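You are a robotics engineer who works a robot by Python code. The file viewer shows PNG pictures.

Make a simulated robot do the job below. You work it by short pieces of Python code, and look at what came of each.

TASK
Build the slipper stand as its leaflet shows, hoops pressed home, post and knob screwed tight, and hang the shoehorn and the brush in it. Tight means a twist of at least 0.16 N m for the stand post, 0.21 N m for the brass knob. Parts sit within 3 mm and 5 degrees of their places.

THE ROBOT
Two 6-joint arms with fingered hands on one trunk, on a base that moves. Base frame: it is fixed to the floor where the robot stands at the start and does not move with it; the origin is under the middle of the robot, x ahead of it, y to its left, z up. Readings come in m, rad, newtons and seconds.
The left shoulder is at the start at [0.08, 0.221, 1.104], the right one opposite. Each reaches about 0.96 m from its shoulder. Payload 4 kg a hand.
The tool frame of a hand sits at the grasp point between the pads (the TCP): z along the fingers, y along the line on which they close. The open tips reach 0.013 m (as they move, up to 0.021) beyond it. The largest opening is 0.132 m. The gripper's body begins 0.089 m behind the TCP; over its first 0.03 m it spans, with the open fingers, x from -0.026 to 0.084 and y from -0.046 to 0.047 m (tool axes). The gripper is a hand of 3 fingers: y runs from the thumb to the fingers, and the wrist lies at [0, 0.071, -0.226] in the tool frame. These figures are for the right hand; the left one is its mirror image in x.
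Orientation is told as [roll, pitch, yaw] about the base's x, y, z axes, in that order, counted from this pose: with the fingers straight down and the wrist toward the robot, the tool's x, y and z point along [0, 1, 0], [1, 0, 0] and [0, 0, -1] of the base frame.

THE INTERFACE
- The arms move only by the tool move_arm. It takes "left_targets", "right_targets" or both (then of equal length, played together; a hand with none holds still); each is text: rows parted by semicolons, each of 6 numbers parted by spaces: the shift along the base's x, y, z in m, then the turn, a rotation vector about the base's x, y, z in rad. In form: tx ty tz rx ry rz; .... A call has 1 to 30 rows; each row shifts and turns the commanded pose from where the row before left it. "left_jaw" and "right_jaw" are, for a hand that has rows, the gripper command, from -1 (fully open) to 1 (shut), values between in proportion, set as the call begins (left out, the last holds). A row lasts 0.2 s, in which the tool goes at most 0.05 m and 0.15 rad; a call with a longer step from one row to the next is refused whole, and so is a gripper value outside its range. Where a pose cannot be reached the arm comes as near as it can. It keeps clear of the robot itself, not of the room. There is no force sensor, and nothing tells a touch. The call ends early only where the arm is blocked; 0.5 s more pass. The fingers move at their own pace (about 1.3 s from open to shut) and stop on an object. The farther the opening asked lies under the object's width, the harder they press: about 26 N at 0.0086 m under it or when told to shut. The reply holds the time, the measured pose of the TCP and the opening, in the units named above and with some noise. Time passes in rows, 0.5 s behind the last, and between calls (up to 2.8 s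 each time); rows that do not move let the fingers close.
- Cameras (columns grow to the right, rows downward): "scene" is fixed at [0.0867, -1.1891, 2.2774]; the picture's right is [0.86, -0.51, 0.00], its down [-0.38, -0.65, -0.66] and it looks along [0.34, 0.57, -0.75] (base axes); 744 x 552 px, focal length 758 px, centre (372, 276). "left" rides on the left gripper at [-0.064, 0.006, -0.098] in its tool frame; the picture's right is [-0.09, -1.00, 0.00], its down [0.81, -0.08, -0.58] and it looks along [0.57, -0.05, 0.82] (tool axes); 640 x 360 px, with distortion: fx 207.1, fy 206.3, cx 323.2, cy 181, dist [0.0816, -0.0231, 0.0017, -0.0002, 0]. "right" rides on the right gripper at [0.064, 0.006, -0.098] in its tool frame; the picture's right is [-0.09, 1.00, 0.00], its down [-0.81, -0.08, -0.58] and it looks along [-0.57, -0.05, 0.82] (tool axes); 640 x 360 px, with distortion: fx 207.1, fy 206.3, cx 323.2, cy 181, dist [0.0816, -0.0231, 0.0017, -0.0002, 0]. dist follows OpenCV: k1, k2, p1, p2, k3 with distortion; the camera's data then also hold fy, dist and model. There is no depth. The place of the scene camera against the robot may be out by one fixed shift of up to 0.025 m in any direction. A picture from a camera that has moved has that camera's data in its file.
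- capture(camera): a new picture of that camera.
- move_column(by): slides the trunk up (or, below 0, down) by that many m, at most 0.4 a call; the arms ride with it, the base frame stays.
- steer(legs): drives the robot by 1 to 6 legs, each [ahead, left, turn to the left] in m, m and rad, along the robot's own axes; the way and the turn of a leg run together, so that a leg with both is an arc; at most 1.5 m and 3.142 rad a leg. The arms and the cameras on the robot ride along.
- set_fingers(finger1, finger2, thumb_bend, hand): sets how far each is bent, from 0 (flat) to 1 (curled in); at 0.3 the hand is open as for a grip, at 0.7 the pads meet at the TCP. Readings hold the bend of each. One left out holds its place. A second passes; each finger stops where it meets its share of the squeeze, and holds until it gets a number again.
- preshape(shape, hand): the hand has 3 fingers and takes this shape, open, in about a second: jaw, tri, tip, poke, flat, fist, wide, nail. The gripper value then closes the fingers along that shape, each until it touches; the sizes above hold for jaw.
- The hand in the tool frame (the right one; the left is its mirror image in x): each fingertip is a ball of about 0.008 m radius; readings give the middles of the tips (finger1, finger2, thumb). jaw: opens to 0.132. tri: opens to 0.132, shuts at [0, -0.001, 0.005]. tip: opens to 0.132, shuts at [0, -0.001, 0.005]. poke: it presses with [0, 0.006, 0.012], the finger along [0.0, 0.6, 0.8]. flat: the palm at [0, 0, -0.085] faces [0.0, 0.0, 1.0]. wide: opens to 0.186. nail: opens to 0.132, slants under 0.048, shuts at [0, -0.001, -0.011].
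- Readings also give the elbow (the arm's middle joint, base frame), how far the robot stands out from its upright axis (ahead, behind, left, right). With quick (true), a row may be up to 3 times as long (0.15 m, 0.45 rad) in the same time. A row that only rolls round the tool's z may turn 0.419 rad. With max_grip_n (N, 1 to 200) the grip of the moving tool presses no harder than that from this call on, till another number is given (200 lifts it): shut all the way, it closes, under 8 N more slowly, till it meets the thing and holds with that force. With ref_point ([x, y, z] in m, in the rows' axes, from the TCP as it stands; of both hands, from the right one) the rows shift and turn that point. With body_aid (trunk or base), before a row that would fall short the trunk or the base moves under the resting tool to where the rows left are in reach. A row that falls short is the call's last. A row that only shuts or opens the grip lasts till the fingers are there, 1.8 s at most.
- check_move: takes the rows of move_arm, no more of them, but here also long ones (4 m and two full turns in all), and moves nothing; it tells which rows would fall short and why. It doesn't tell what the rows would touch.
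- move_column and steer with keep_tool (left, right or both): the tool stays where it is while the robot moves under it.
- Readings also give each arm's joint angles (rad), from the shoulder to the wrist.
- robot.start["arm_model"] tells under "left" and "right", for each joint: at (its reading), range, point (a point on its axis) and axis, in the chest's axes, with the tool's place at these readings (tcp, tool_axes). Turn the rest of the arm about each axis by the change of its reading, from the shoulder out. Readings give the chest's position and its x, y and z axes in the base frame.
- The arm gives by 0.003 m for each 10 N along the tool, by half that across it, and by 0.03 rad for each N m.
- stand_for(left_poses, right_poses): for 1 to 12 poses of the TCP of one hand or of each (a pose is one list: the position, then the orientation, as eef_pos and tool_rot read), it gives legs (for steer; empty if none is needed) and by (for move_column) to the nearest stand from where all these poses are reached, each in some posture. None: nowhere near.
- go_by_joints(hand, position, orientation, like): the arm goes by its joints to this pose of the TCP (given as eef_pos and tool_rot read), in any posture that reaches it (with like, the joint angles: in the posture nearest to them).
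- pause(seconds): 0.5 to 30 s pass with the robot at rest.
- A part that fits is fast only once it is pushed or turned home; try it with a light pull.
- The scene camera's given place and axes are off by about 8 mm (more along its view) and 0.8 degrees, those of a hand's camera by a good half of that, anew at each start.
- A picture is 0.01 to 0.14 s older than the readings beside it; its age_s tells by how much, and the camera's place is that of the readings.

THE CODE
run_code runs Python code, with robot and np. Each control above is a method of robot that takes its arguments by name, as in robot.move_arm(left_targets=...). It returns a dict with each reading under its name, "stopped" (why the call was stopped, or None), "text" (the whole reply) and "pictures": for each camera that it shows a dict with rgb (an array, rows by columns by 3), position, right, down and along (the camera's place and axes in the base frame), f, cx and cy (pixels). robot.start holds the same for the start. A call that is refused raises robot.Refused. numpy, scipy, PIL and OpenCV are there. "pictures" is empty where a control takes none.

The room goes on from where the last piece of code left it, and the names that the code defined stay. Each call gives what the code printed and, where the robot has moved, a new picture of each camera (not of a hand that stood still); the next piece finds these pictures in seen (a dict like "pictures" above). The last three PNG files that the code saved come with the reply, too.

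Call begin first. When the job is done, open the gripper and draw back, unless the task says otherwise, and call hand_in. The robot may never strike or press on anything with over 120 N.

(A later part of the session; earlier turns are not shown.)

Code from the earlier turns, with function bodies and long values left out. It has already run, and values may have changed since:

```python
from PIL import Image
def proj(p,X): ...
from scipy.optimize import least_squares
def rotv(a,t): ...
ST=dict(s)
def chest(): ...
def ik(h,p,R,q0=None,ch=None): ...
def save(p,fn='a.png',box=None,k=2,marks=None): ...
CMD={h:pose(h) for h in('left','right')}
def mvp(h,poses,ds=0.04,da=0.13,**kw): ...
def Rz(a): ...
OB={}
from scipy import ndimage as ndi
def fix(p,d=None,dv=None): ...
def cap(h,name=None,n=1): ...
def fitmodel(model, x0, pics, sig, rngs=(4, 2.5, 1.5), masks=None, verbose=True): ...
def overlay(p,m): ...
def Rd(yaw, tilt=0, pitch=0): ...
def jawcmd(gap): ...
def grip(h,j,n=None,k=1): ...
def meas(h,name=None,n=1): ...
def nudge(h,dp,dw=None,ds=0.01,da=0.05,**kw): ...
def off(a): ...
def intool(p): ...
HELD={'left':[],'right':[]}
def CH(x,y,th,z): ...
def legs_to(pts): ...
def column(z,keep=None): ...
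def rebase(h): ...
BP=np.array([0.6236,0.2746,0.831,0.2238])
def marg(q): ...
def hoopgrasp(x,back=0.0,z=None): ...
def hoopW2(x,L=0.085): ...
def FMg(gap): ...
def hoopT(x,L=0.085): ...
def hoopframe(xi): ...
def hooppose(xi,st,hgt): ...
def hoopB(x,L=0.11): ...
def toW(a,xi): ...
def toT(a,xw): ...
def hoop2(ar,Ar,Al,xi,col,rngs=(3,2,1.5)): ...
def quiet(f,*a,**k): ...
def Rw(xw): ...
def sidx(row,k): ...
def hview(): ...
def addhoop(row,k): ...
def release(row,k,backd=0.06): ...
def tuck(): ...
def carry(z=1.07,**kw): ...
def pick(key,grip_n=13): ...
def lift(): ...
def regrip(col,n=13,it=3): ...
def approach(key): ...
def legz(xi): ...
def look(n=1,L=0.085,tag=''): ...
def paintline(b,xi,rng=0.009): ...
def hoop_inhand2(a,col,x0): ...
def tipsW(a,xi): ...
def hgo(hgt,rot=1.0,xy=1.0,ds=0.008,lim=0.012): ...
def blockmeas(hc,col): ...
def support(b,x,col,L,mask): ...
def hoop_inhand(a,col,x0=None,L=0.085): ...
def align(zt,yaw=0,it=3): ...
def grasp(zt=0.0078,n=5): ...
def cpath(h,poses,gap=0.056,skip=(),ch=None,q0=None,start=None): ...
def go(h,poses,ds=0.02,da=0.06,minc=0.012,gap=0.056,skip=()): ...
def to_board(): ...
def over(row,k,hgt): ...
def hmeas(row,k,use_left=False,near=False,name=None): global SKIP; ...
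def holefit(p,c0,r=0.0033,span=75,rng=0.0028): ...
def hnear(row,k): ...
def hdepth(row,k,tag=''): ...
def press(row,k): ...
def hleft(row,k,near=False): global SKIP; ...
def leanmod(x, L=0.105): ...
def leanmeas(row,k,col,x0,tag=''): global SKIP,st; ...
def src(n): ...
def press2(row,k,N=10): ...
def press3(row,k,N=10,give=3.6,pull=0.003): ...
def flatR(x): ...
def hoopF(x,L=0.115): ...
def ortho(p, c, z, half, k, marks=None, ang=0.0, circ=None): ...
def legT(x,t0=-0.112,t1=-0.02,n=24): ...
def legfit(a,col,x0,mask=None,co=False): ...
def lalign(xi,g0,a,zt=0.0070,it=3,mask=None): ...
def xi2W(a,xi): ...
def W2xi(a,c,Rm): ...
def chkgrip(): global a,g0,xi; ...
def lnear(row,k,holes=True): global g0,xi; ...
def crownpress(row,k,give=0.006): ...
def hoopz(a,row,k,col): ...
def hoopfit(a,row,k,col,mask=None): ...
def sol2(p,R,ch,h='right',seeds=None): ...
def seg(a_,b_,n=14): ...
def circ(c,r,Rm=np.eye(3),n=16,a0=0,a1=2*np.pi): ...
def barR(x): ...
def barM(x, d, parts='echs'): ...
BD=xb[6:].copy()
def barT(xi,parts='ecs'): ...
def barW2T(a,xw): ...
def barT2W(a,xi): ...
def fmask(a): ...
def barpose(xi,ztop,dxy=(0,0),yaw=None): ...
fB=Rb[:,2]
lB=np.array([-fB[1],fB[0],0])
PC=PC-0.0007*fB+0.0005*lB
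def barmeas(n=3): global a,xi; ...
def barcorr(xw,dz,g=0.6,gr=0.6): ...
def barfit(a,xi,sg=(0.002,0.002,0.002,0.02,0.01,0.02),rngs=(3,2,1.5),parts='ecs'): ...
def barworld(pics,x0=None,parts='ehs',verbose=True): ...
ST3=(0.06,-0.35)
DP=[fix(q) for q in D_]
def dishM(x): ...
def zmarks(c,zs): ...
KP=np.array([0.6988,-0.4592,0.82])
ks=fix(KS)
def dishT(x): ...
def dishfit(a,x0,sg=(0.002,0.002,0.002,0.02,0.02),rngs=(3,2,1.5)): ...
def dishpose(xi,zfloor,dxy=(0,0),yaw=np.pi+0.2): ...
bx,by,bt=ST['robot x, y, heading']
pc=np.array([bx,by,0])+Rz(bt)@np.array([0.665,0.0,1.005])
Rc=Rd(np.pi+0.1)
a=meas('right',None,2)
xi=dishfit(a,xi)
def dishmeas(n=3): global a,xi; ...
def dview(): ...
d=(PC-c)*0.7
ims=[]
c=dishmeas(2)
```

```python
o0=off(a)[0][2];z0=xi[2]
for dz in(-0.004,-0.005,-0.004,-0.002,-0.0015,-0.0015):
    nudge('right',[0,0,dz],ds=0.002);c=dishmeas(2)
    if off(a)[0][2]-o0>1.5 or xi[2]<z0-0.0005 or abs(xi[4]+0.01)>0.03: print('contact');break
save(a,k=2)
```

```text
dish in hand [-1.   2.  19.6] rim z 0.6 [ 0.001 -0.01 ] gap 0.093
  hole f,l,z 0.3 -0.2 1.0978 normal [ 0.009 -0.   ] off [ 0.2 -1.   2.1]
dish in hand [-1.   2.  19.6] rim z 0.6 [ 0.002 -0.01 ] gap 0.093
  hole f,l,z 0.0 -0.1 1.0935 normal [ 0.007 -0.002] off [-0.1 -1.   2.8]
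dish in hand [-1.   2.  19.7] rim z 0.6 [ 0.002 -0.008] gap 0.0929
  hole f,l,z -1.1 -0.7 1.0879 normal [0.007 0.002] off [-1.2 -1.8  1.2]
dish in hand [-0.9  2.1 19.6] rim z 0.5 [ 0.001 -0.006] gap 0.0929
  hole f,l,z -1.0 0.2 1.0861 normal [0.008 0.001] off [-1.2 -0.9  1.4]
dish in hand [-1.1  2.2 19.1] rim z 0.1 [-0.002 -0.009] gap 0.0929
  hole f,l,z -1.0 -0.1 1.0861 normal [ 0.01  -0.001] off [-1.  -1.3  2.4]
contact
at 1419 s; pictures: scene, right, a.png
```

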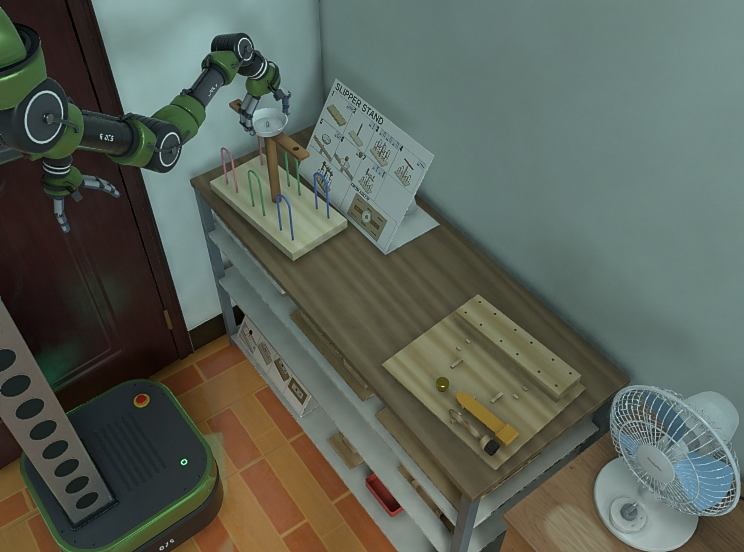

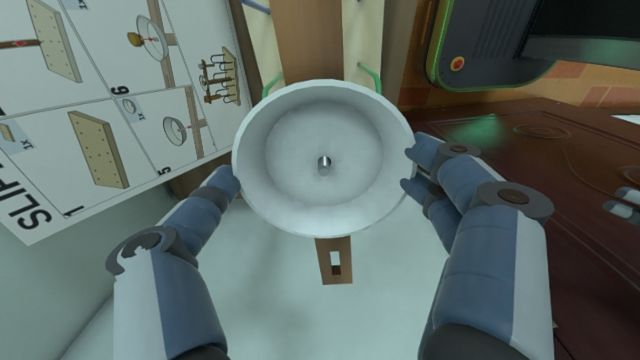

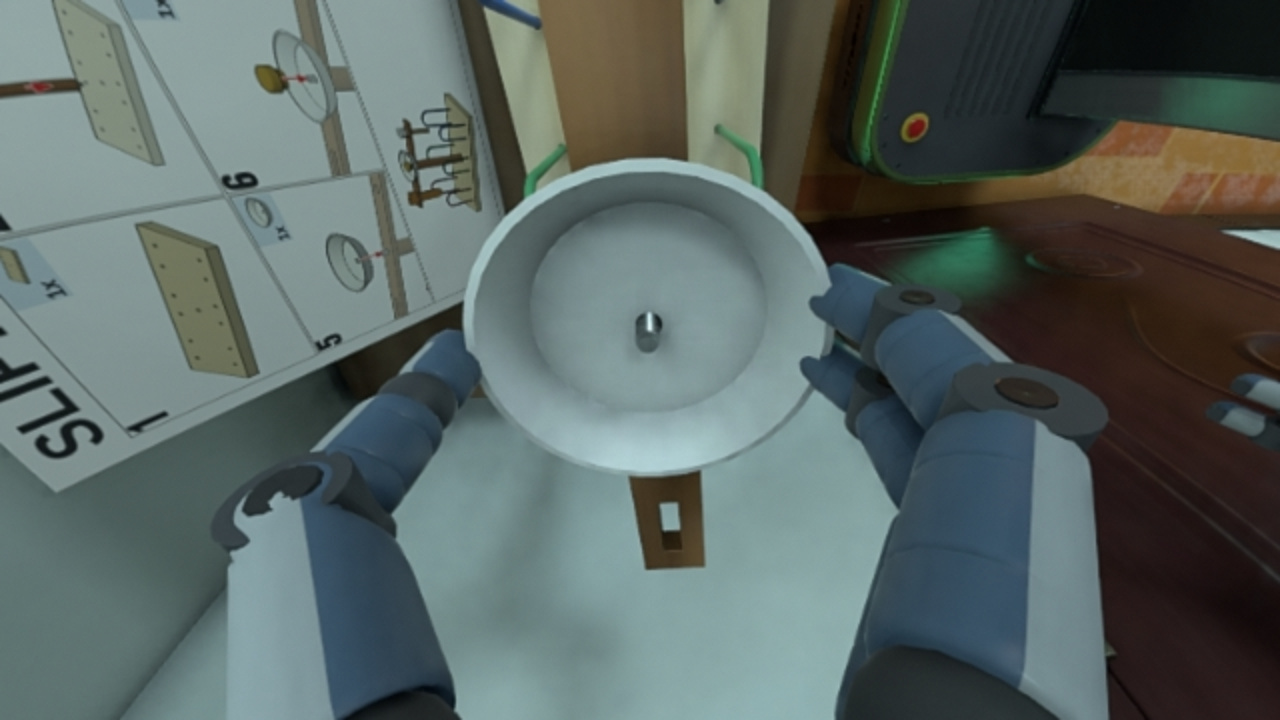

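```python
grip('right',jawcmd(0.104));grip('right',jawcmd(0.122));HELD['right']=[]
rebase('right');nudge('right',[0,0,0.05],ds=0.012)
a=meas('right','dishset',3)
xi=dishfit(a,np.r_[a['tR'].T@(PC+[0,0,1.086]-a['tp']),0,0]);c=a['tp']+a['tR']@xi[:3];print('dish',(c-PC)@fB,(c-PC)@lB,c[2])
def barM2(x,d=None):
    R=barR(x);c=np.array(x[:3]);P=lambda u,v:c+R@[u,v,0];d=BD
    m=[seg(P(s_*d[0],t_*0.085),P(s_*d[0],t_*0.148),12) for s_ in(1,-1) for t_ in(1,-1)]+[circ(P(0,d[3]),d[2],R)]
    return m+barM(x,d,'s')
def barworld(pics,x0=None,verbose=True):
    x0=[*PC[:2],1.0825,BP[3],0,0] if x0 is None else x0
    x=fitmodel(barM2,x0,[fix(q) for q in pics],[0.0005,0.0005,0.001,0.05,0.003,0.01],rngs=(5,2.5,1.5),masks=[fmask(q) for q in pics],verbose=False)
    if verbose:print('bar',((x[:3]-PC)@fB*1000).round(1),((x[:3]-PC)@lB*1000).round(1),x[2].round(4),'yaw deg',np.degrees(x[3]-BP[3]).round(2),x[4:].round(3))
    return x
XBW=barworld([a]);save(a,k=2,marks=overlay(fix(a),barM2(XBW)))
```

```text
dish in hand [-1.1  1.7 67.5] rim z 48.4 [ 0.012 -0.005] gap 0.1201
dish 0.00014670760609486992 -0.00033657003267187515 1.0862385553314797
bar 1.0 0.6 1.081 yaw deg -0.01 [0.    0.009]
at 1423 s; pictures: scene, right, a.png
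```

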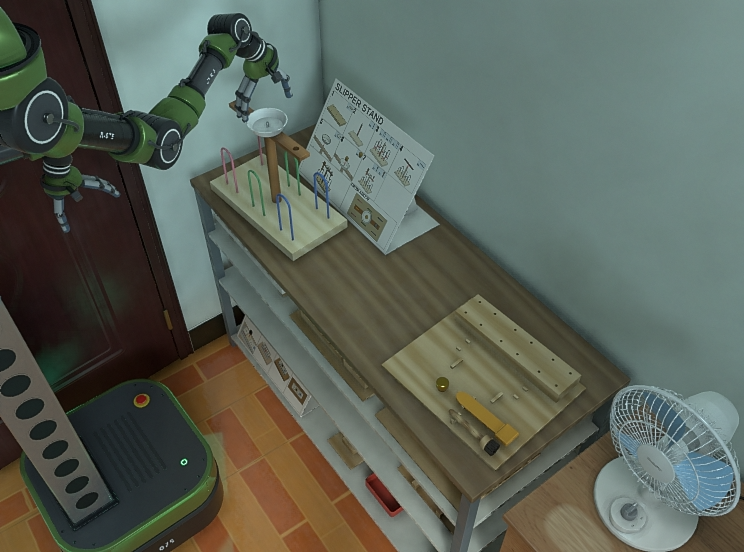

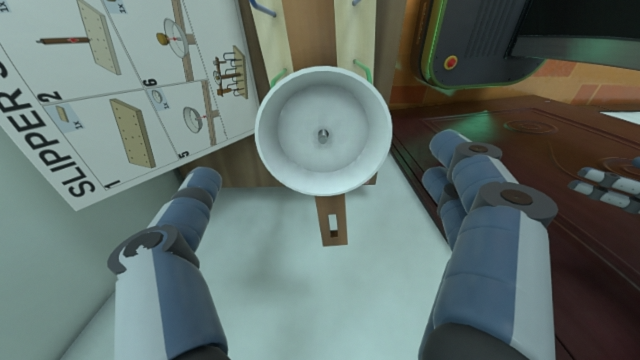

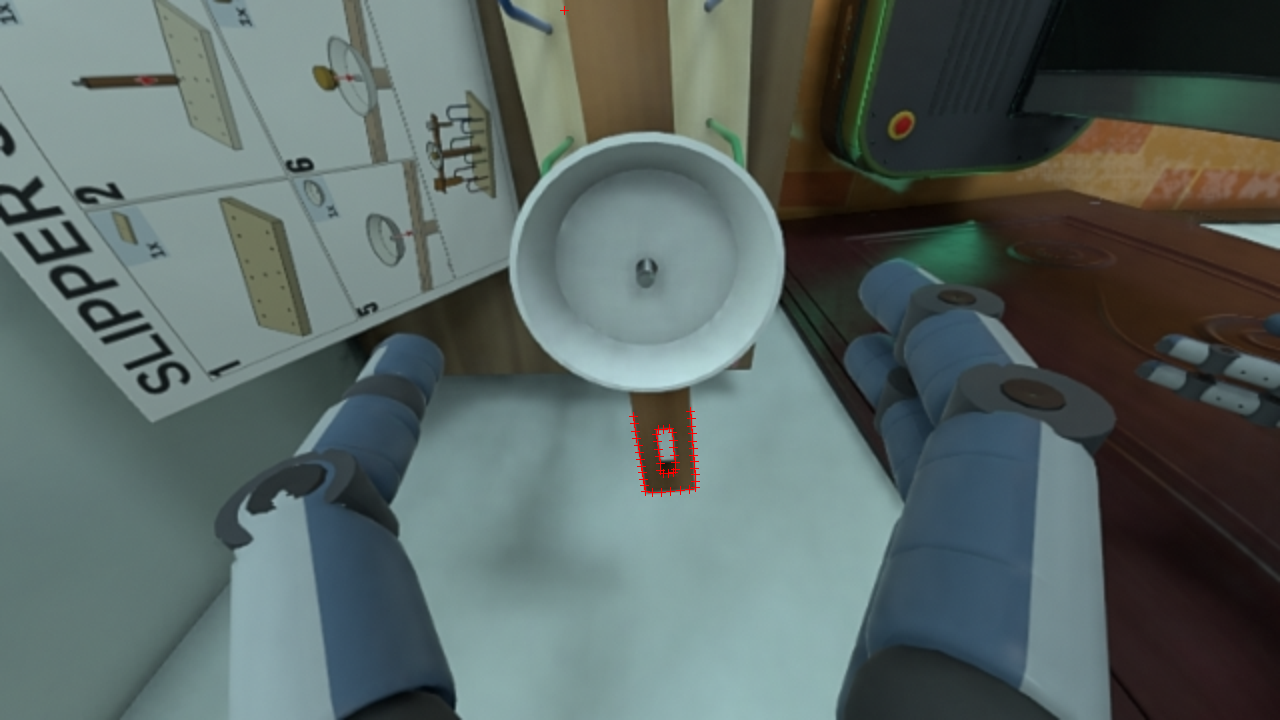

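```python
OB['dish']=(PC+[0,0,1.094],Rz(BP[3]),np.array([0.05,0.05,0.011]))
legs_to([ST3]);column(1.43)
RDk=Rd(np.pi-0.2);K_=[]
grip('right',jawcmd(0.06))
for p in (KP+[0.008,0.04,0.10],KP+[0,0,0.045]):
    go('right',[(p,RDk)],0.03,gap=0.06,minc=0.005);K_.append(meas('right',None,3))
save(K_[0],'a.png',k=2);save(K_[1],'b.png',k=2)
```

```text
base [0.0637, -0.3424, 0.153] [0.765, 0.29, 0.295, 0.317]
at 1437 s; pictures: scene, right, left, a.png, b.png
```

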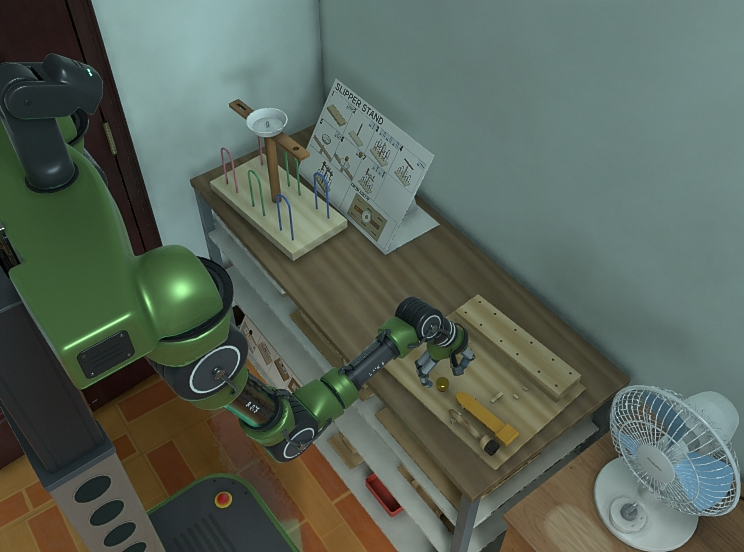

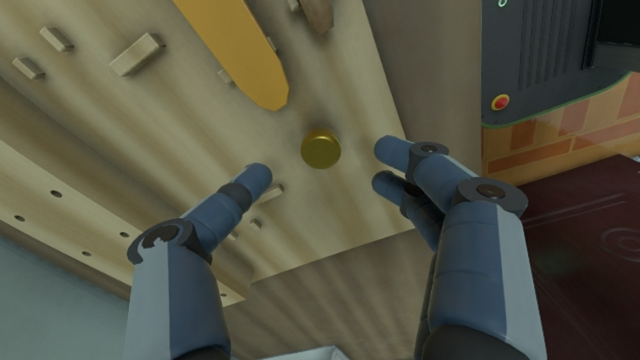

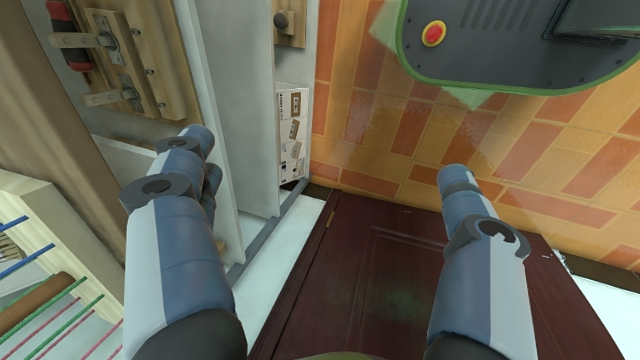

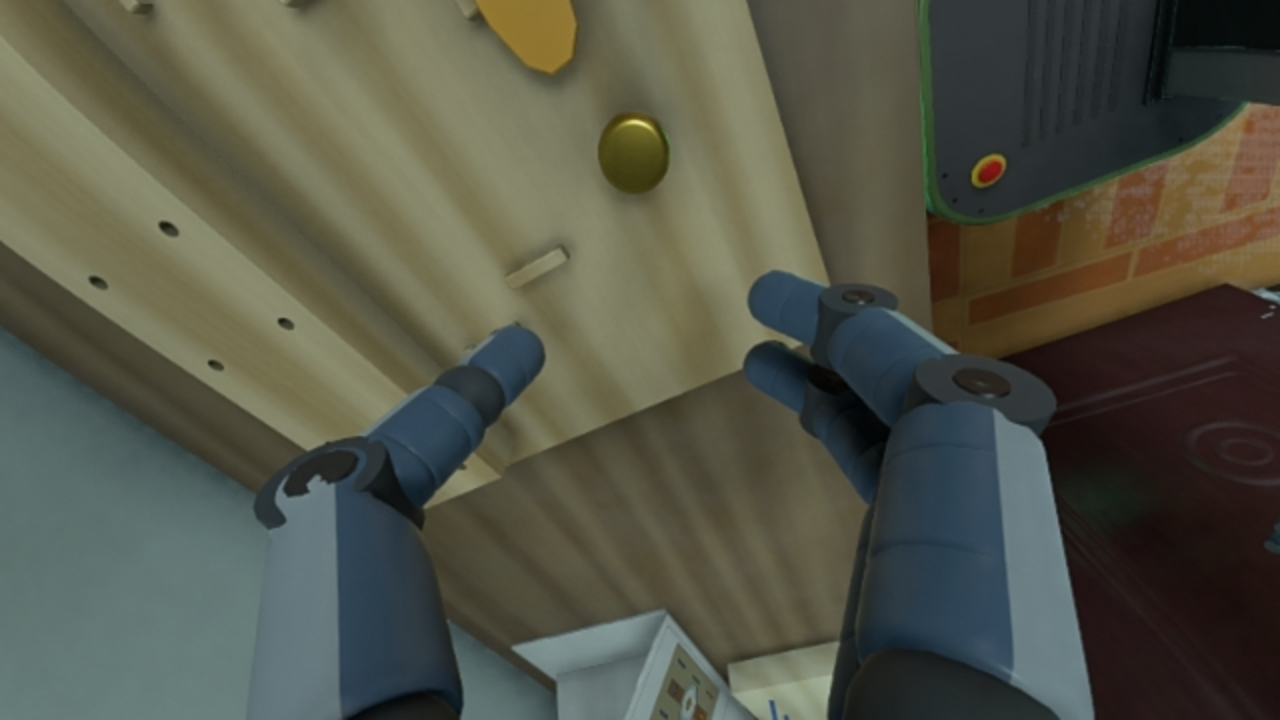

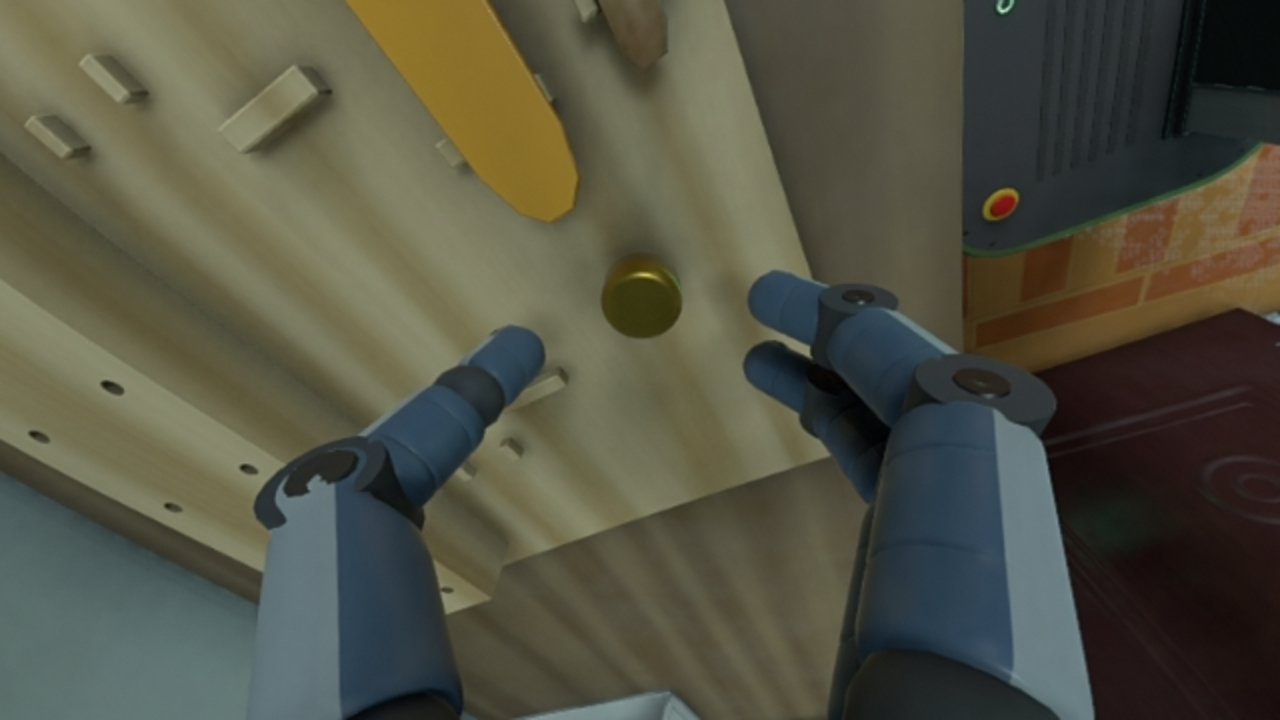

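```python
def knobpts(c,Rm,d):
    # c: top centre; Rm[:,2]: up; d: head radius, fillet, head height, neck radius, total height
    th=np.linspace(0,2*np.pi,90,endpoint=False)[:,None];ring=np.cos(th)*Rm[:,0]+np.sin(th)*Rm[:,1];prof=[]
    for a_ in np.linspace(0,np.pi/2,6):
        prof+=[(d[0]-d[1]+d[1]*np.sin(a_),-d[1]+d[1]*np.cos(a_)),(d[0]-d[1]+d[1]*np.sin(a_),-d[2]+d[1]-d[1]*np.cos(a_))]
    prof.append((d[3],-d[4]))
    return np.vstack([np.array(c)+r*ring+z*Rm[:,2] for r,z in prof])
NS=np.c_[np.cos(np.linspace(0,2*np.pi,48,endpoint=False)),np.sin(np.linspace(0,2*np.pi,48,endpoint=False))]
def yel(p):
    a_=np.asarray(p['rgb'],float)+8;l_=np.log(a_);return ndi.gaussian_filter(0.5*(l_[...,0]+l_[...,1])-l_[...,2],0.5)
def hullfit(model,x0,pics,sig,rngs=(4,2.5,1.5),masks=None,feat=yel,thr=0.08,verbose=True):
    x=np.array(x0,float);x0=x.copy();sig=np.array(sig,float);F=[feat(p) for p in pics]
    for rng in rngs:
        E=[];P=model(x)
        for k_,(p,Fi) in enumerate(zip(pics,F)):
            uv=proj(p,P);idx=(uv@NS.T).argmax(0);o=np.arange(-rng,rng+0.01,0.2);e=[]
            for j,(n,i) in enumerate(zip(NS,idx)):
                u=uv[i]
                if not(4<u[0]<635 and 4<u[1]<355) or (masks and masks[k_] is not None and masks[k_][int(u[1]),int(u[0])]):continue
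                S_=lambda t:ndi.map_coordinates(Fi,(u+(o[:,None]+t)*n)[:,::-1].T,order=1)
                g=S_(-0.6)-S_(0.6);m=g.argmax()
                if m in(0,len(o)-1) or g[m]<thr:continue
                w=np.clip(g-0.7*g[m],0,None)*(np.abs(o-o[m])<1.3);e.append((j,u@n+(w@o)/w.sum()))
            E.append(e)
        def rs(x):
            P=model(x);o=[]
            for p,e in zip(pics,E):
                if e: h=(proj(p,P)@NS.T).max(0);o.append([(h[j]-v)/0.3 for j,v in e])
            o.append((x-x0)/sig);return np.concatenate(o)
        ff=least_squares(rs,x,x_scale=sig,loss='cauchy');x=ff.x
    if verbose:print('n',[len(e) for e in E],'med',round(np.median(np.abs(ff.fun))*0.3,2))
    return x
def hullmarks(p,P): uv=proj(p,P);return uv[(uv@NS.T).argmax(0)]
kp=[fix(q) for q in K_]+[ks,DP[0],DP[2]]
km=lambda x:knobpts(x[:3],np.eye(3),x[3:])
xk=hullfit(km,[0.6980,-0.4590,0.832,0.015,0.003,0.016,0.011,0.024],kp,[0.002,0.002,0.002,0.001,0.001,0.003,0.001,0.002]);print(xk)
KD=xk[3:].copy()
ims=[]
for p in kp[:3]:
    u=proj(p,xk[None,:3]-[0,0,0.008])[0].round().astype(int);save(p,'t.png',box=(u[0]-30,u[1]-30,u[0]+30,u[1]+30),k=7,marks=hullmarks(p,km(xk)));ims.append(np.array(Image.open('t.png')))
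import os;os.remove('t.png');save(np.hstack(ims),k=1)
```

```text
n [48, 46, 43, 47, 29] med 0.29
[ 0.698  -0.4592  0.8325  0.0144  0.0041  0.0079  0.0088  0.0264]
at 1437 s; pictures: a.png
```

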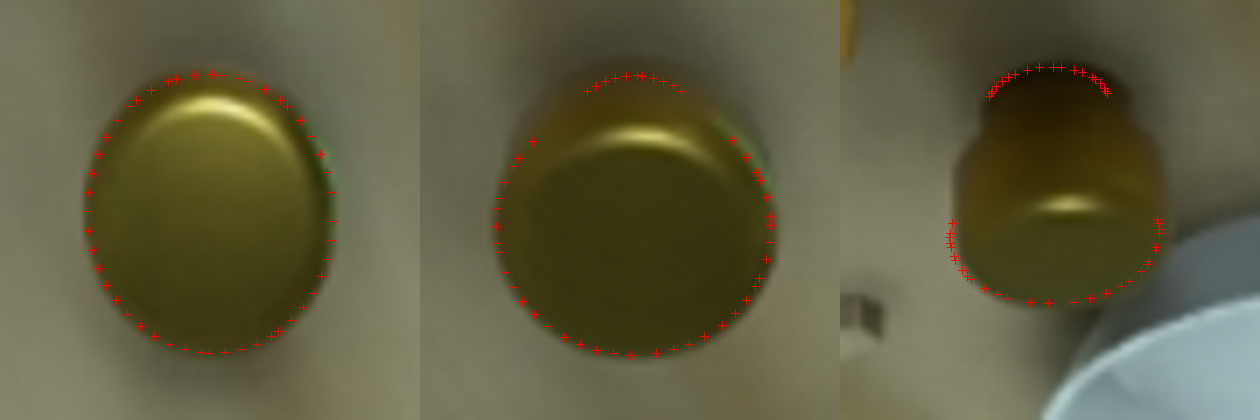

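```python
KD=np.array([0.015,0.003,0.017,0.011,0.024]);KC=np.array([0.6978,-0.4592,0.832])
pg=KC-RDk@np.array([0,0.0012,-0.001])
grip('right',jawcmd(0.042));rebase('right');mvp('right',[(pg+[0,0,0.016],RDk)],0.008)
a=meas('right',None,3);d=pg+[0,0,0.016]-a['mp'];print(d);nudge('right',d*0.8+[0,0,-0.016],ds=0.005)
a=meas('right',None,3);print((a['mp']-pg)*1000)
def knobT(x): return knobpts(x[:3],rotv([1,0,0],x[3])@rotv([0,1,0],x[4])@np.diag([1,-1,-1.]),KD)
xi=np.r_[a['tR'].T@(KC-a['tp']),0,0];print(xi)
save(a,'a.png',k=6,box=(250,110,400,220),marks=hullmarks(intool(a),knobT(xi)))
grip('right',1,10);a2=meas('right',None,3);print(ST['right_finger_gap'],ST['right_fingertips'])
nudge('right',[0,0,0.02],ds=0.005);a3=meas('right','knobhand',3);print(ST['right_finger_gap'],ST['right_fingertips'])
save(a2,'b.png',k=6,box=(250,110,400,220),marks=hullmarks(intool(a2),knobT(xi)))
save(a3,'c.png',k=6,box=(250,110,400,220),marks=hullmarks(intool(a3),knobT(xi)))
```

```text
[-0.0012 -0.0011  0.0011]
[ 0.5605 -0.0958 -0.2789]
[-0.0002  0.0019 -0.0013  0.      0.    ]
0.0244 [[0.0125, 0.018, 0.0051], [-0.0117, 0.019, 0.0045], [-0.0004, -0.0201, 0.0038]]
0.0237 [[0.0125, 0.0194, 0.006], [-0.0117, 0.019, 0.0045], [-0.0004, -0.0201, 0.0038]]
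at 1445 s; pictures: scene, right, a.png, b.png, c.png
```

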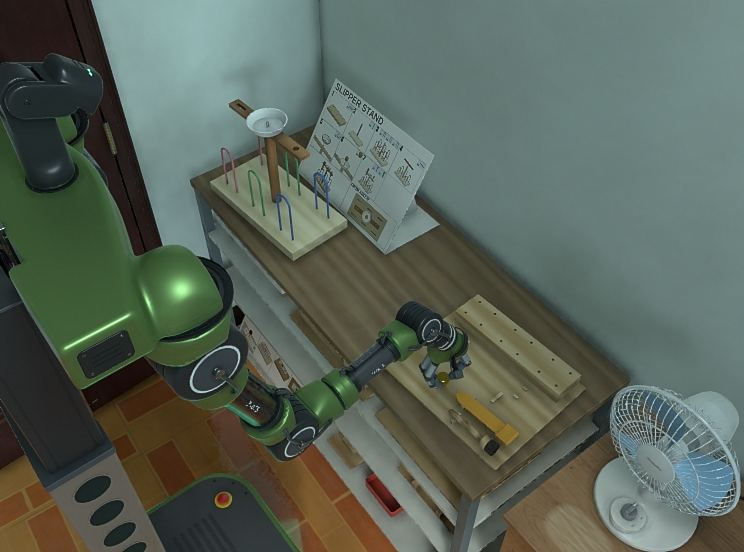

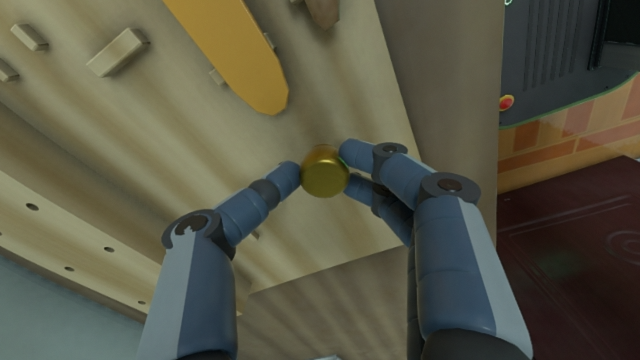

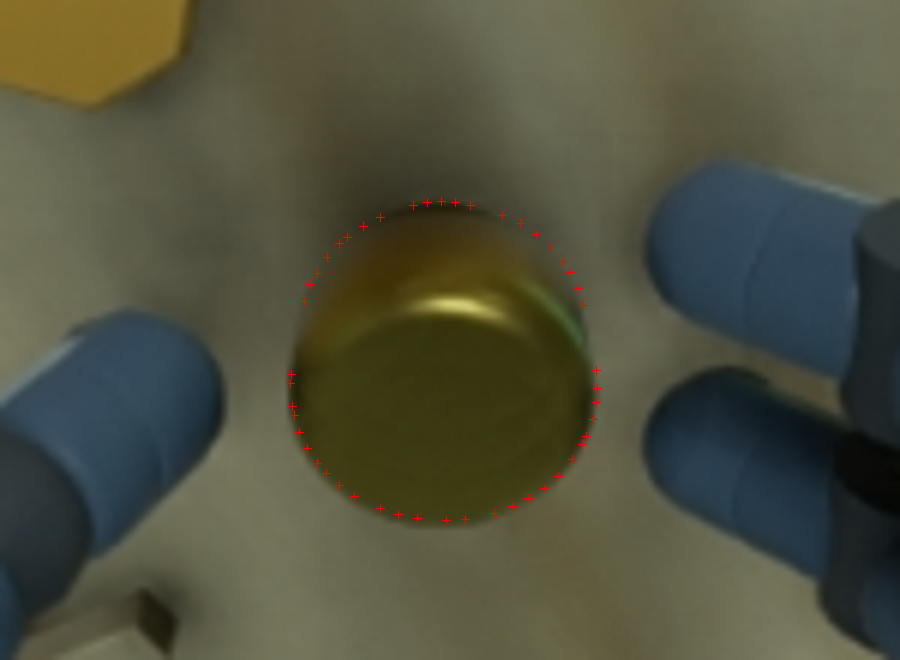

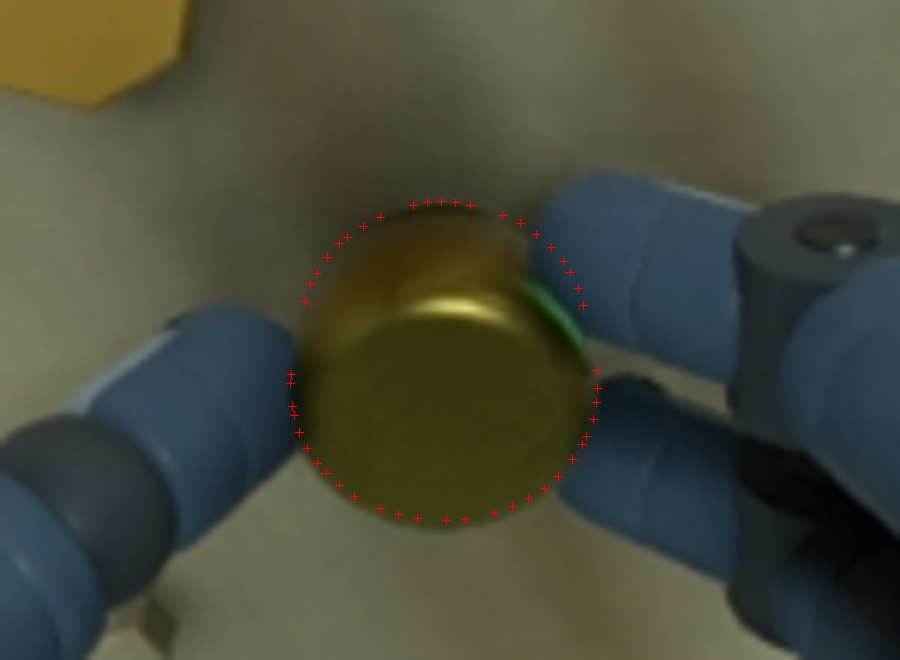

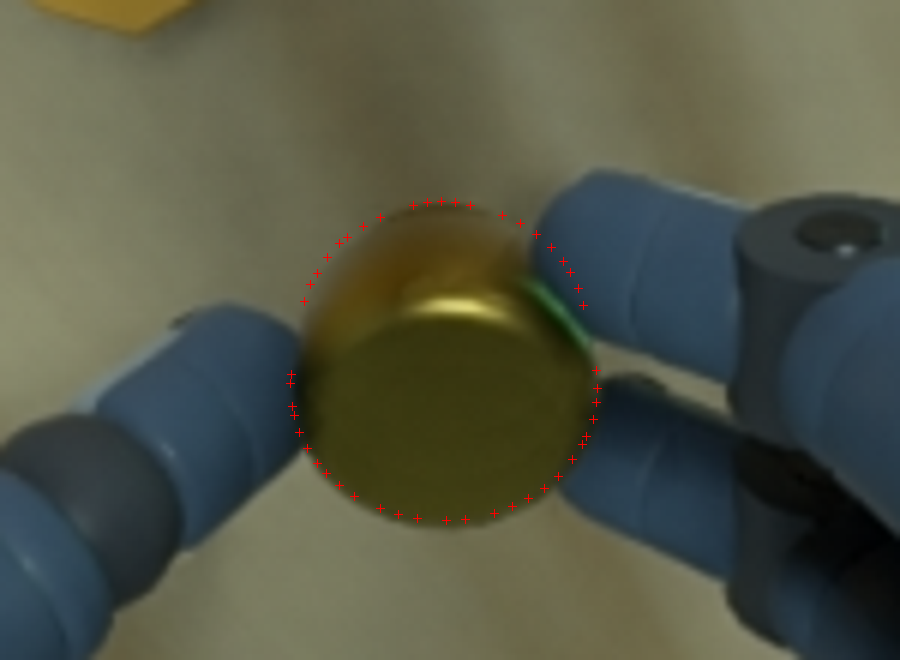

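```python
XK=np.array([-0.0007,0.0022,-0.0013]);HELD['right']=[((0,0.002,0.011),0.015)]
def knobpose(yaw,ztop,c=None,xk=None):
    R=Rd(yaw);c=PC if c is None else c;return np.r_[c[:2],ztop]-R@(XK if xk is None else xk),R
def yrange(ch,m=0.08,zs=(1.124,1.11)):
    ok=[];q=[-0.47,0.73,0,1.0,-0.29,-1.13,-2.69];Y=np.arange(3.7,0.5,-0.05)
    for yw in Y:
        g=True
        for z in zs:
            qn,e=ik('right',*knobpose(yw,z),q,ch)
            if e>1e-3 or marg(qn)<m or qn[3]<0.4:g=False
            if e<1e-3:q=qn
        ok.append(g)
    ok=np.array(ok);i=np.argmax(ok);j=i+(np.argmin(ok[i:]) if not ok[i:].all() else len(ok)-i)-1
    return round(Y[i],2),round(Y[j],2),round(Y[i]-Y[j],2)
for bx,by,bt in [(-0.04,0.095,0.16),(-0.02,0.1,0.16),(0.0,0.1,0.16),(0.02,0.105,0.16),(0.035,0.11,0.16),(0.05,0.11,0.16)]:
    print(bx,by,bt,yrange(CH(bx+0.003,by,bt,1.583)))
print(ST['text'][-420:])
```

```text
-0.04 0.095 0.16 (np.float64(3.55), np.float64(2.2), np.float64(1.35))
-0.02 0.1 0.16 (np.float64(3.55), np.float64(1.95), np.float64(1.6))
0.0 0.1 0.16 (np.float64(3.55), np.float64(1.7), np.float64(1.85))
0.02 0.105 0.16 (np.float64(3.6), np.float64(1.9), np.float64(1.7))
0.035 0.11 0.16 (np.float64(3.6), np.float64(2.0), np.float64(1.6))
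0.05 0.11 0.16 (np.float64(3.6), np.float64(2.1), np.float64(1.5))
-0.0117, 0.019, 0.0045], [-0.0004, -0.0201, 0.0038]]
right_joint angles: [-0.072, 0.232, 0.0, 1.45, -0.311, -1.047, -2.653]
right_elbow: [0.2898, -0.5205, 1.0765]
trunk travel left (down, up): [-0.682, 0.158]
robot x, y, heading: [0.0636, -0.3423, 0.153]
stands out: [0.678, 0.29, 0.293, 0.297]
chest position: [0.062, -0.343, 1.432]
chest axes: [[0.9883, 0.1524, -0.0013], [-0.1524, 0.9883, 0.0], [0.0013, 0.0002, 1.0]]
at 1445 s; pictures: none, as the robot has not moved
```

```python
bx,by,bt=ST['robot x, y, heading']
pc=np.array([bx,by,0])+Rz(bt)@np.array([0.65,0.0,1.01]);Rc=Rd(np.pi+0.1)
go('right',[(CMD['right'][0]+[0,0,0.06],RDk),(pc,Rc)],0.025,0.08,gap=0.03);column(1.588)
SK=(0.0,0.098);legs_to([SK]);print(CMD['right'][0],ST['chest position'],yrange(chest()))
S2=[]
for d in (0.042*lB,0.03*lB+0.012*fB):
    go('right',[knobpose(3.3,1.145,PC+d)],0.015,gap=0.03);S2.append(meas('right',None,4))
ims=[ortho(fix(a),PC,1.099,(0.02,0.02),12,marks=[PC+[0,0,1.099]],ang=BP[3],circ=[(PC+[0,0,1.099],0.004)]) for a in S2]
save(np.hstack(ims),k=1)
```

```text
Traceback (most recent call last):
  File "code203", line 3, in <module>
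    go('right',[(CMD['right'][0]+[0,0,0.06],RDk),(pc,Rc)],0.025,0.08,gap=0.03);column(1.588)
    ~~^^^^^^^^^^^^^^^^^^^^^^^^^^^^^^^^^^^^^^^^^^^^^^^^^^^^^^^^^^^^^^^^^^^^^^^^
  File "code100", line 11, in go
    if not c['ok'] or c['clear'][0]<minc or c['dq']>0.45: raise Exception('path %s'%c)
                                                          ^^^^^^^^^^^^^^^^^^^^^^^^^^^^
Exception: path {'ok': True, 'clear': (-0.002, 'held', 'tray'), 'marg': 0.29, 'dq': 0.05, 'q': array([-0.42,  0.54,  0.  ,  1.46, -0.3 , -1.36, -2.7 ])}
at 1445 s; pictures: none, as the robot has not moved
```

```python
nudge('right',[0,0,0.06],ds=0.015)
go('right',[(pc,Rc)],0.025,0.08,gap=0.03);column(1.588)
SK=(0.0,0.098);legs_to([SK]);print(CMD['right'][0],ST['chest position'],yrange(chest()))
S2=[]
for d in (0.042*lB,0.03*lB+0.012*fB):
    go('right',[knobpose(3.3,1.145,PC+d)],0.015,gap=0.03,minc=0.005);S2.append(meas('right',None,4))
ims=[ortho(fix(a),PC,1.099,(0.02,0.02),12,marks=[PC+[0,0,1.099]],ang=BP[3],circ=[(PC+[0,0,1.099],0.004)]) for a in S2]
save(np.hstack(ims),k=1)
```

```text
base [-0.0051, 0.1007, 0.145] [0.72, 0.29, 0.295, 0.314]
[0.6452 0.2002 1.1629] [-0.0016, 0.1008, 1.5848] (np.float64(3.55), np.float64(1.8), np.float64(1.75))
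at 1461 s; pictures: scene, right, left, a.png
```

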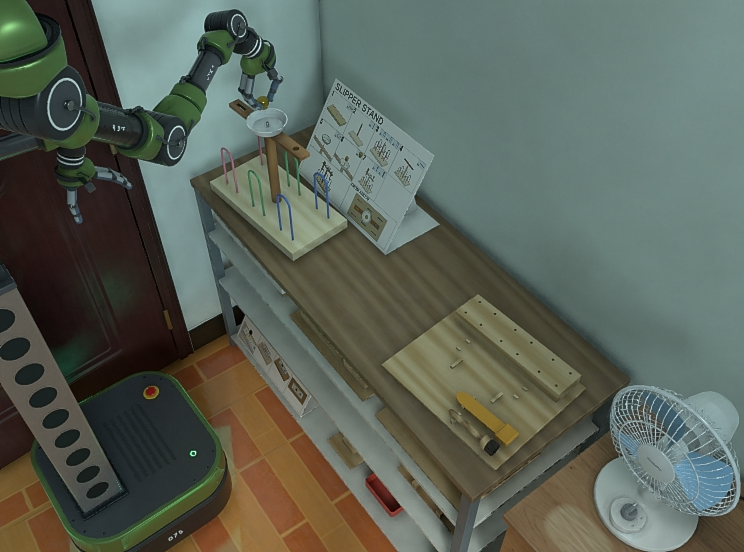

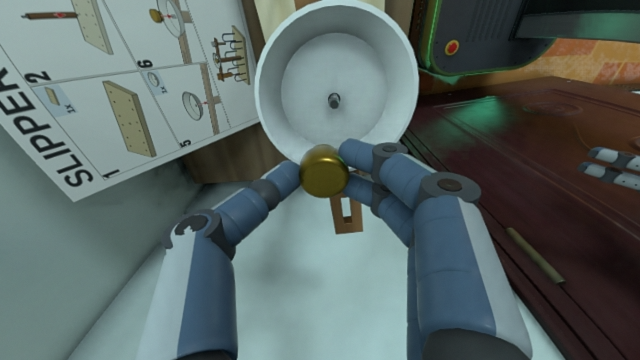

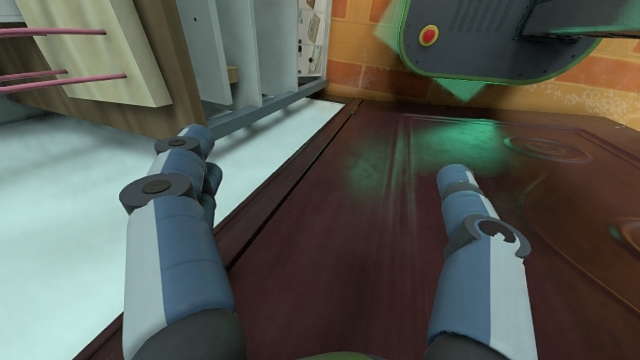

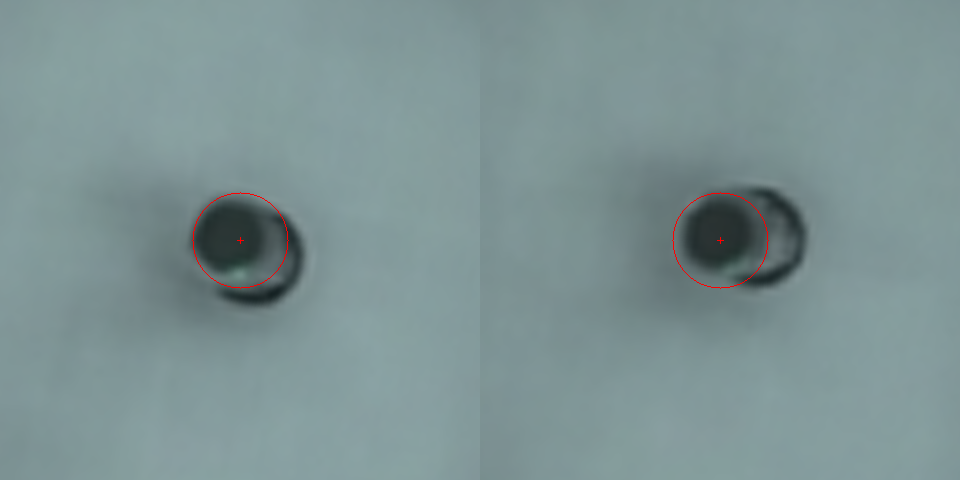

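```python
PC=PC+0.0003*fB+0.0003*lB
def kmask(a):
    m=fmask(a).copy();y_=yel(a)>0.35;m|=ndi.binary_dilation(y_,iterations=4).astype(np.uint8);return m
def dishT2(x): return dishT(x)[::2]
def dark(p): return -ndi.gaussian_filter(np.log(np.asarray(p['rgb'],float)[...,2]+25),0.5)
def kfit(a,x0):
    b=intool(a);m=fmask(a)
    return hullfit(knobT,x0,[b],[0.002,0.002,0.002,0.002,0.002],rngs=(3,2,1.5),masks=[m],feat=dark,thr=0.15,verbose=False)
def kmeas(n=2,tag='',show_=True):
    global a,xkn,xdi
    a=meas('right',None,n);b=intool(a)
    nz=a['tR'].T@[0,0,-1.];x0=np.r_[a['tR'].T@(PC+[0,0,1.086]-a['tp']),-nz[1],nz[0]]
    xdi=fitmodel(dishT2,x0,[b],[0.002,0.002,0.002,0.004,0.004],rngs=(3,2,1.5),masks=[kmask(a)],verbose=False)
    xkn=kfit(a,xkn);d=a['tR']@(xkn[:3]-xdi[:3]);dw=a['tp']+a['tR']@xdi[:3]
    kw=a['mp']+a['mR']@xkn[:3]-PC
    if show_:print(tag,'knob-dish f,l,z',(np.array([d@fB,d@lB,d[2]])*1000).round(1),'| world',(np.array([kw@fB,kw@lB])*1000).round(1),kw[2].round(4),'| inhand',(xkn[:3]*1000).round(1),'| dish',(np.array([(dw-PC)@fB,(dw-PC)@lB])*1000).round(1),dw[2].round(4),'off',off(a)[0],'gap',ST['right_finger_gap'])
    return d,kw
def kview(fn='a.png'): save(a,fn,k=4,box=(215,60,435,250),marks=np.vstack([hullmarks(intool(a),knobT(xkn)),overlay(intool(a),dishT2(xdi))]))
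xkn=np.r_[XK,0,0]
go('right',[knobpose(3.5,1.145),knobpose(3.5,1.128)],0.008,0.06,gap=0.03,minc=-0.05)
kmeas(3);kview()
```

```text
knob-dish f,l,z [ 0.7 -3.9 45.1] | world [-0.4 -4.2] 1.1314 | inhand [ 0.3  1.9 -2.8] | dish [-1.  -0.6] 1.0862 off [-0.1 -3.4  1.9] gap 0.0237
at 1463 s; pictures: scene, right, a.png
```

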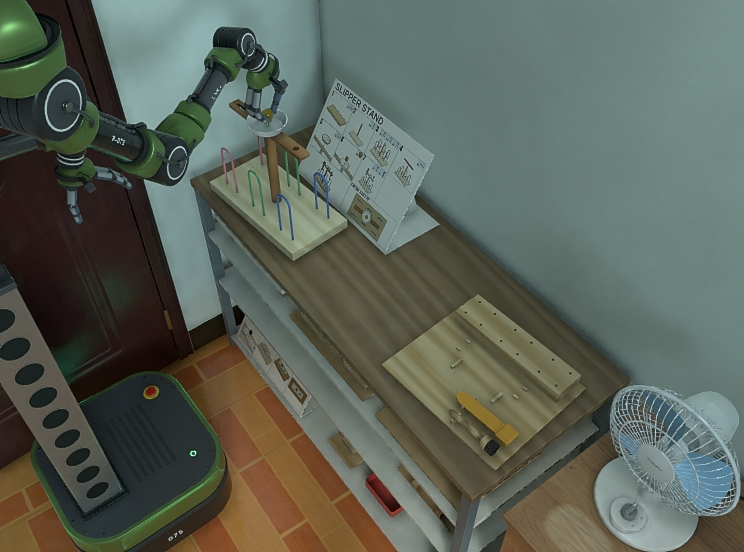

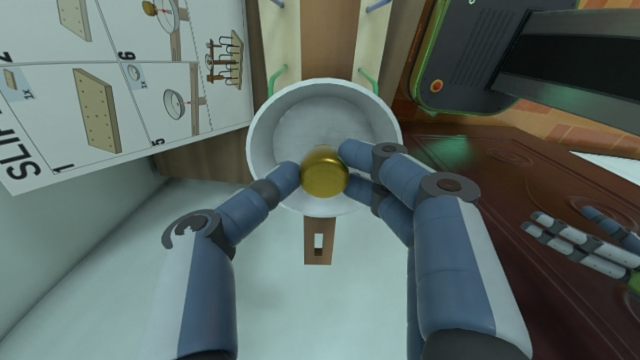

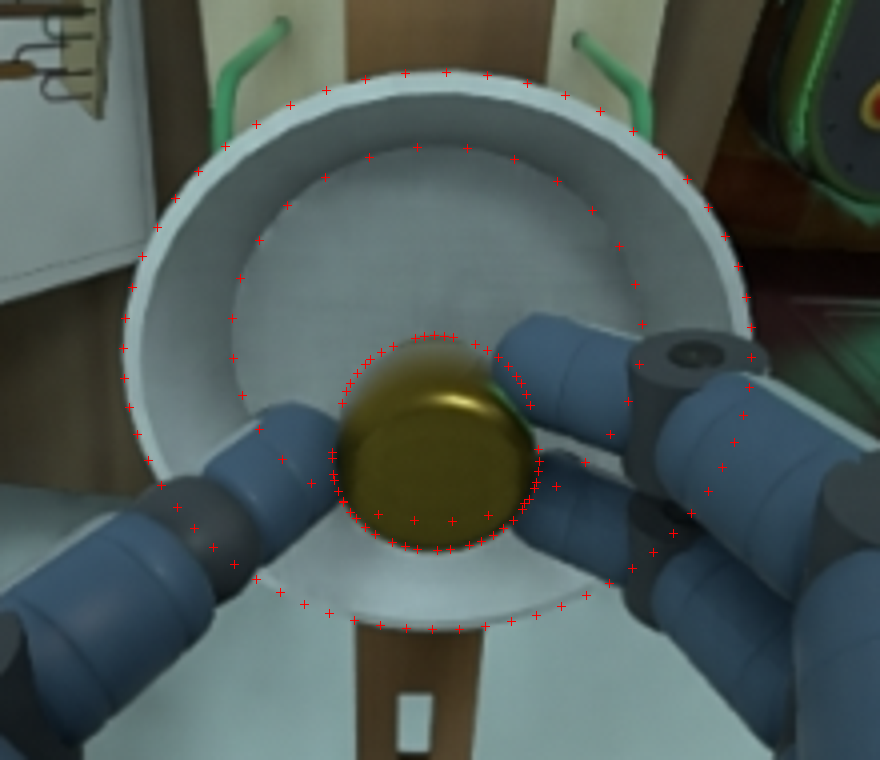

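```python
XK=np.array([0.0,0.002,-0.0023])
def kfit(a,x0):
    b=intool(a);m=fmask(a);x0=np.r_[0,x0[1:3],0,0]
    return hullfit(knobT,x0,[b],[0.0002,0.002,0.002,0.002,0.002],rngs=(3,2,1.5),masks=[m],feat=dark,thr=0.15,verbose=False)
d,kw=kmeas(2)
nudge('right',-kw*[0.85,0.85,0]+[0,0,-0.003],ds=0.002);d,kw=kmeas(3)
nudge('right',-kw*[0.5,0.5,0]+[0,0,-0.002],ds=0.002);d,kw=kmeas(3)
```

```text
knob-dish f,l,z [ 0.7 -3.8 45. ] | world [-0.4 -4.1] 1.1313 | inhand [ 0.1  1.9 -2.6] | dish [-1.  -0.7] 1.0862 off [-0.1 -3.5  2. ] gap 0.0237
 knob-dish f,l,z [ 0.8  0.2 42.2] | world [0.9 0.1] 1.1287 | inhand [-0.   1.9 -2.5] | dish [ 0.4 -0.2] 1.0869 off [ 0.7 -2.7  2.5] gap 0.0237
 knob-dish f,l,z [ 0.6  0.2 40.1] | world [-1.  -0.3] 1.1264 | inhand [ 0.5  1.9 -3. ] | dish [-1.7 -0.6] 1.0864 off [-0.7 -2.9  1.7] gap 0.0237
at 1467 s; pictures: scene, right
```

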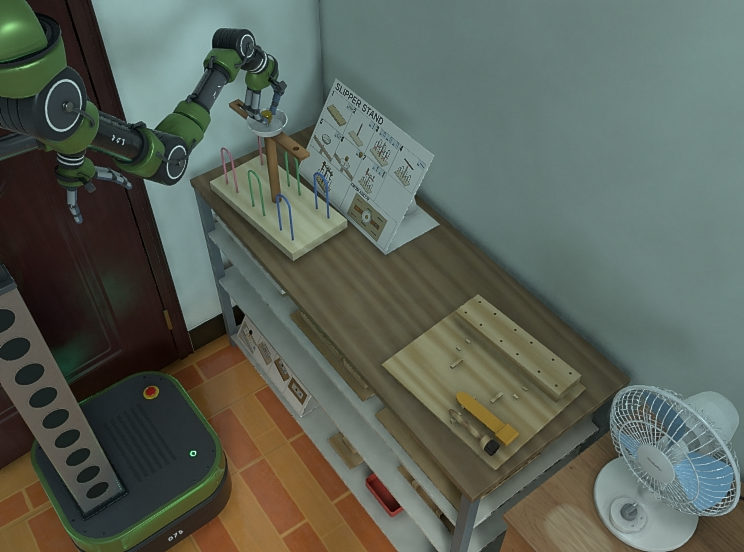

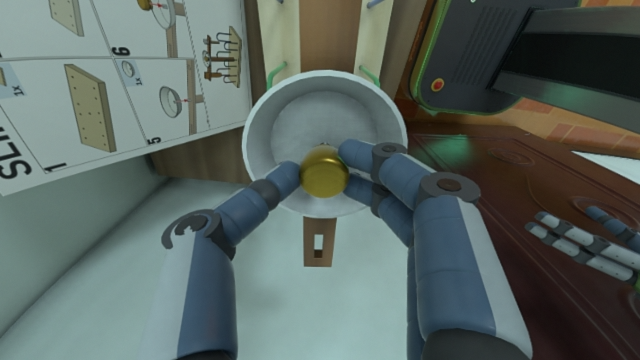

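```python
zp=d[2]
for i in range(7):
    nudge('right',[0,0,-0.0015],ds=0.001);d,kw=kmeas(2)
    if zp-d[2]<0.0006:break
    zp=d[2]
kview()
```

```text
knob-dish f,l,z [ 0.6 -0.  38.3] | world [-0.8 -0.8] 1.1242 | inhand [ 0.1  1.8 -2.6] | dish [-1.7 -1. ] 1.086 off [-0.4 -3.7  1.4] gap 0.0237
 knob-dish f,l,z [ 0.5  0.6 37.4] | world [-0.2  0.9] 1.1231 | inhand [ 0.1  1.8 -2.6] | dish [-0.6  0.3] 1.0858 off [-0.1 -1.9  1.7] gap 0.0237
 knob-dish f,l,z [ 0.3  0.1 35.2] | world [ 0.4 -1.1] 1.1226 | inhand [ 0.1  1.9 -2.6] | dish [ 0.5 -1.5] 1.0878 off [ 1.  -3.7  2.8] gap 0.0236
 knob-dish f,l,z [ 0.4  0.3 34.4] | world [-0.2 -0.3] 1.1209 | inhand [ 0.4  1.8 -2.8] | dish [-0.6 -0.7] 1.0866 off [ 0.  -2.8  2.4] gap 0.0236
 knob-dish f,l,z [ 0.1  0.2 32.1] | world [ 0.4 -1.1] 1.118 | inhand [ 0.2  1.9 -2.6] | dish [ 0.3 -1.6] 1.0862 off [ 1.  -3.6  1.2] gap 0.0236
 knob-dish f,l,z [ 0.6 -0.  29.4] | world [-0.9 -0.2] 1.1155 | inhand [ 0.2  1.7 -2.1] | dish [-1.7 -0.4] 1.0861 off [-0.7 -3.   0.6] gap 0.0236
 knob-dish f,l,z [ 0.5 -0.2 29.8] | world [-1.  -0.5] 1.1159 | inhand [ 0.4  1.8 -2.9] | dish [-1.7 -0.5] 1.0861 off [-0.8 -3.1  1.8] gap 0.0236
at 1475 s; pictures: scene, right, a.png
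```

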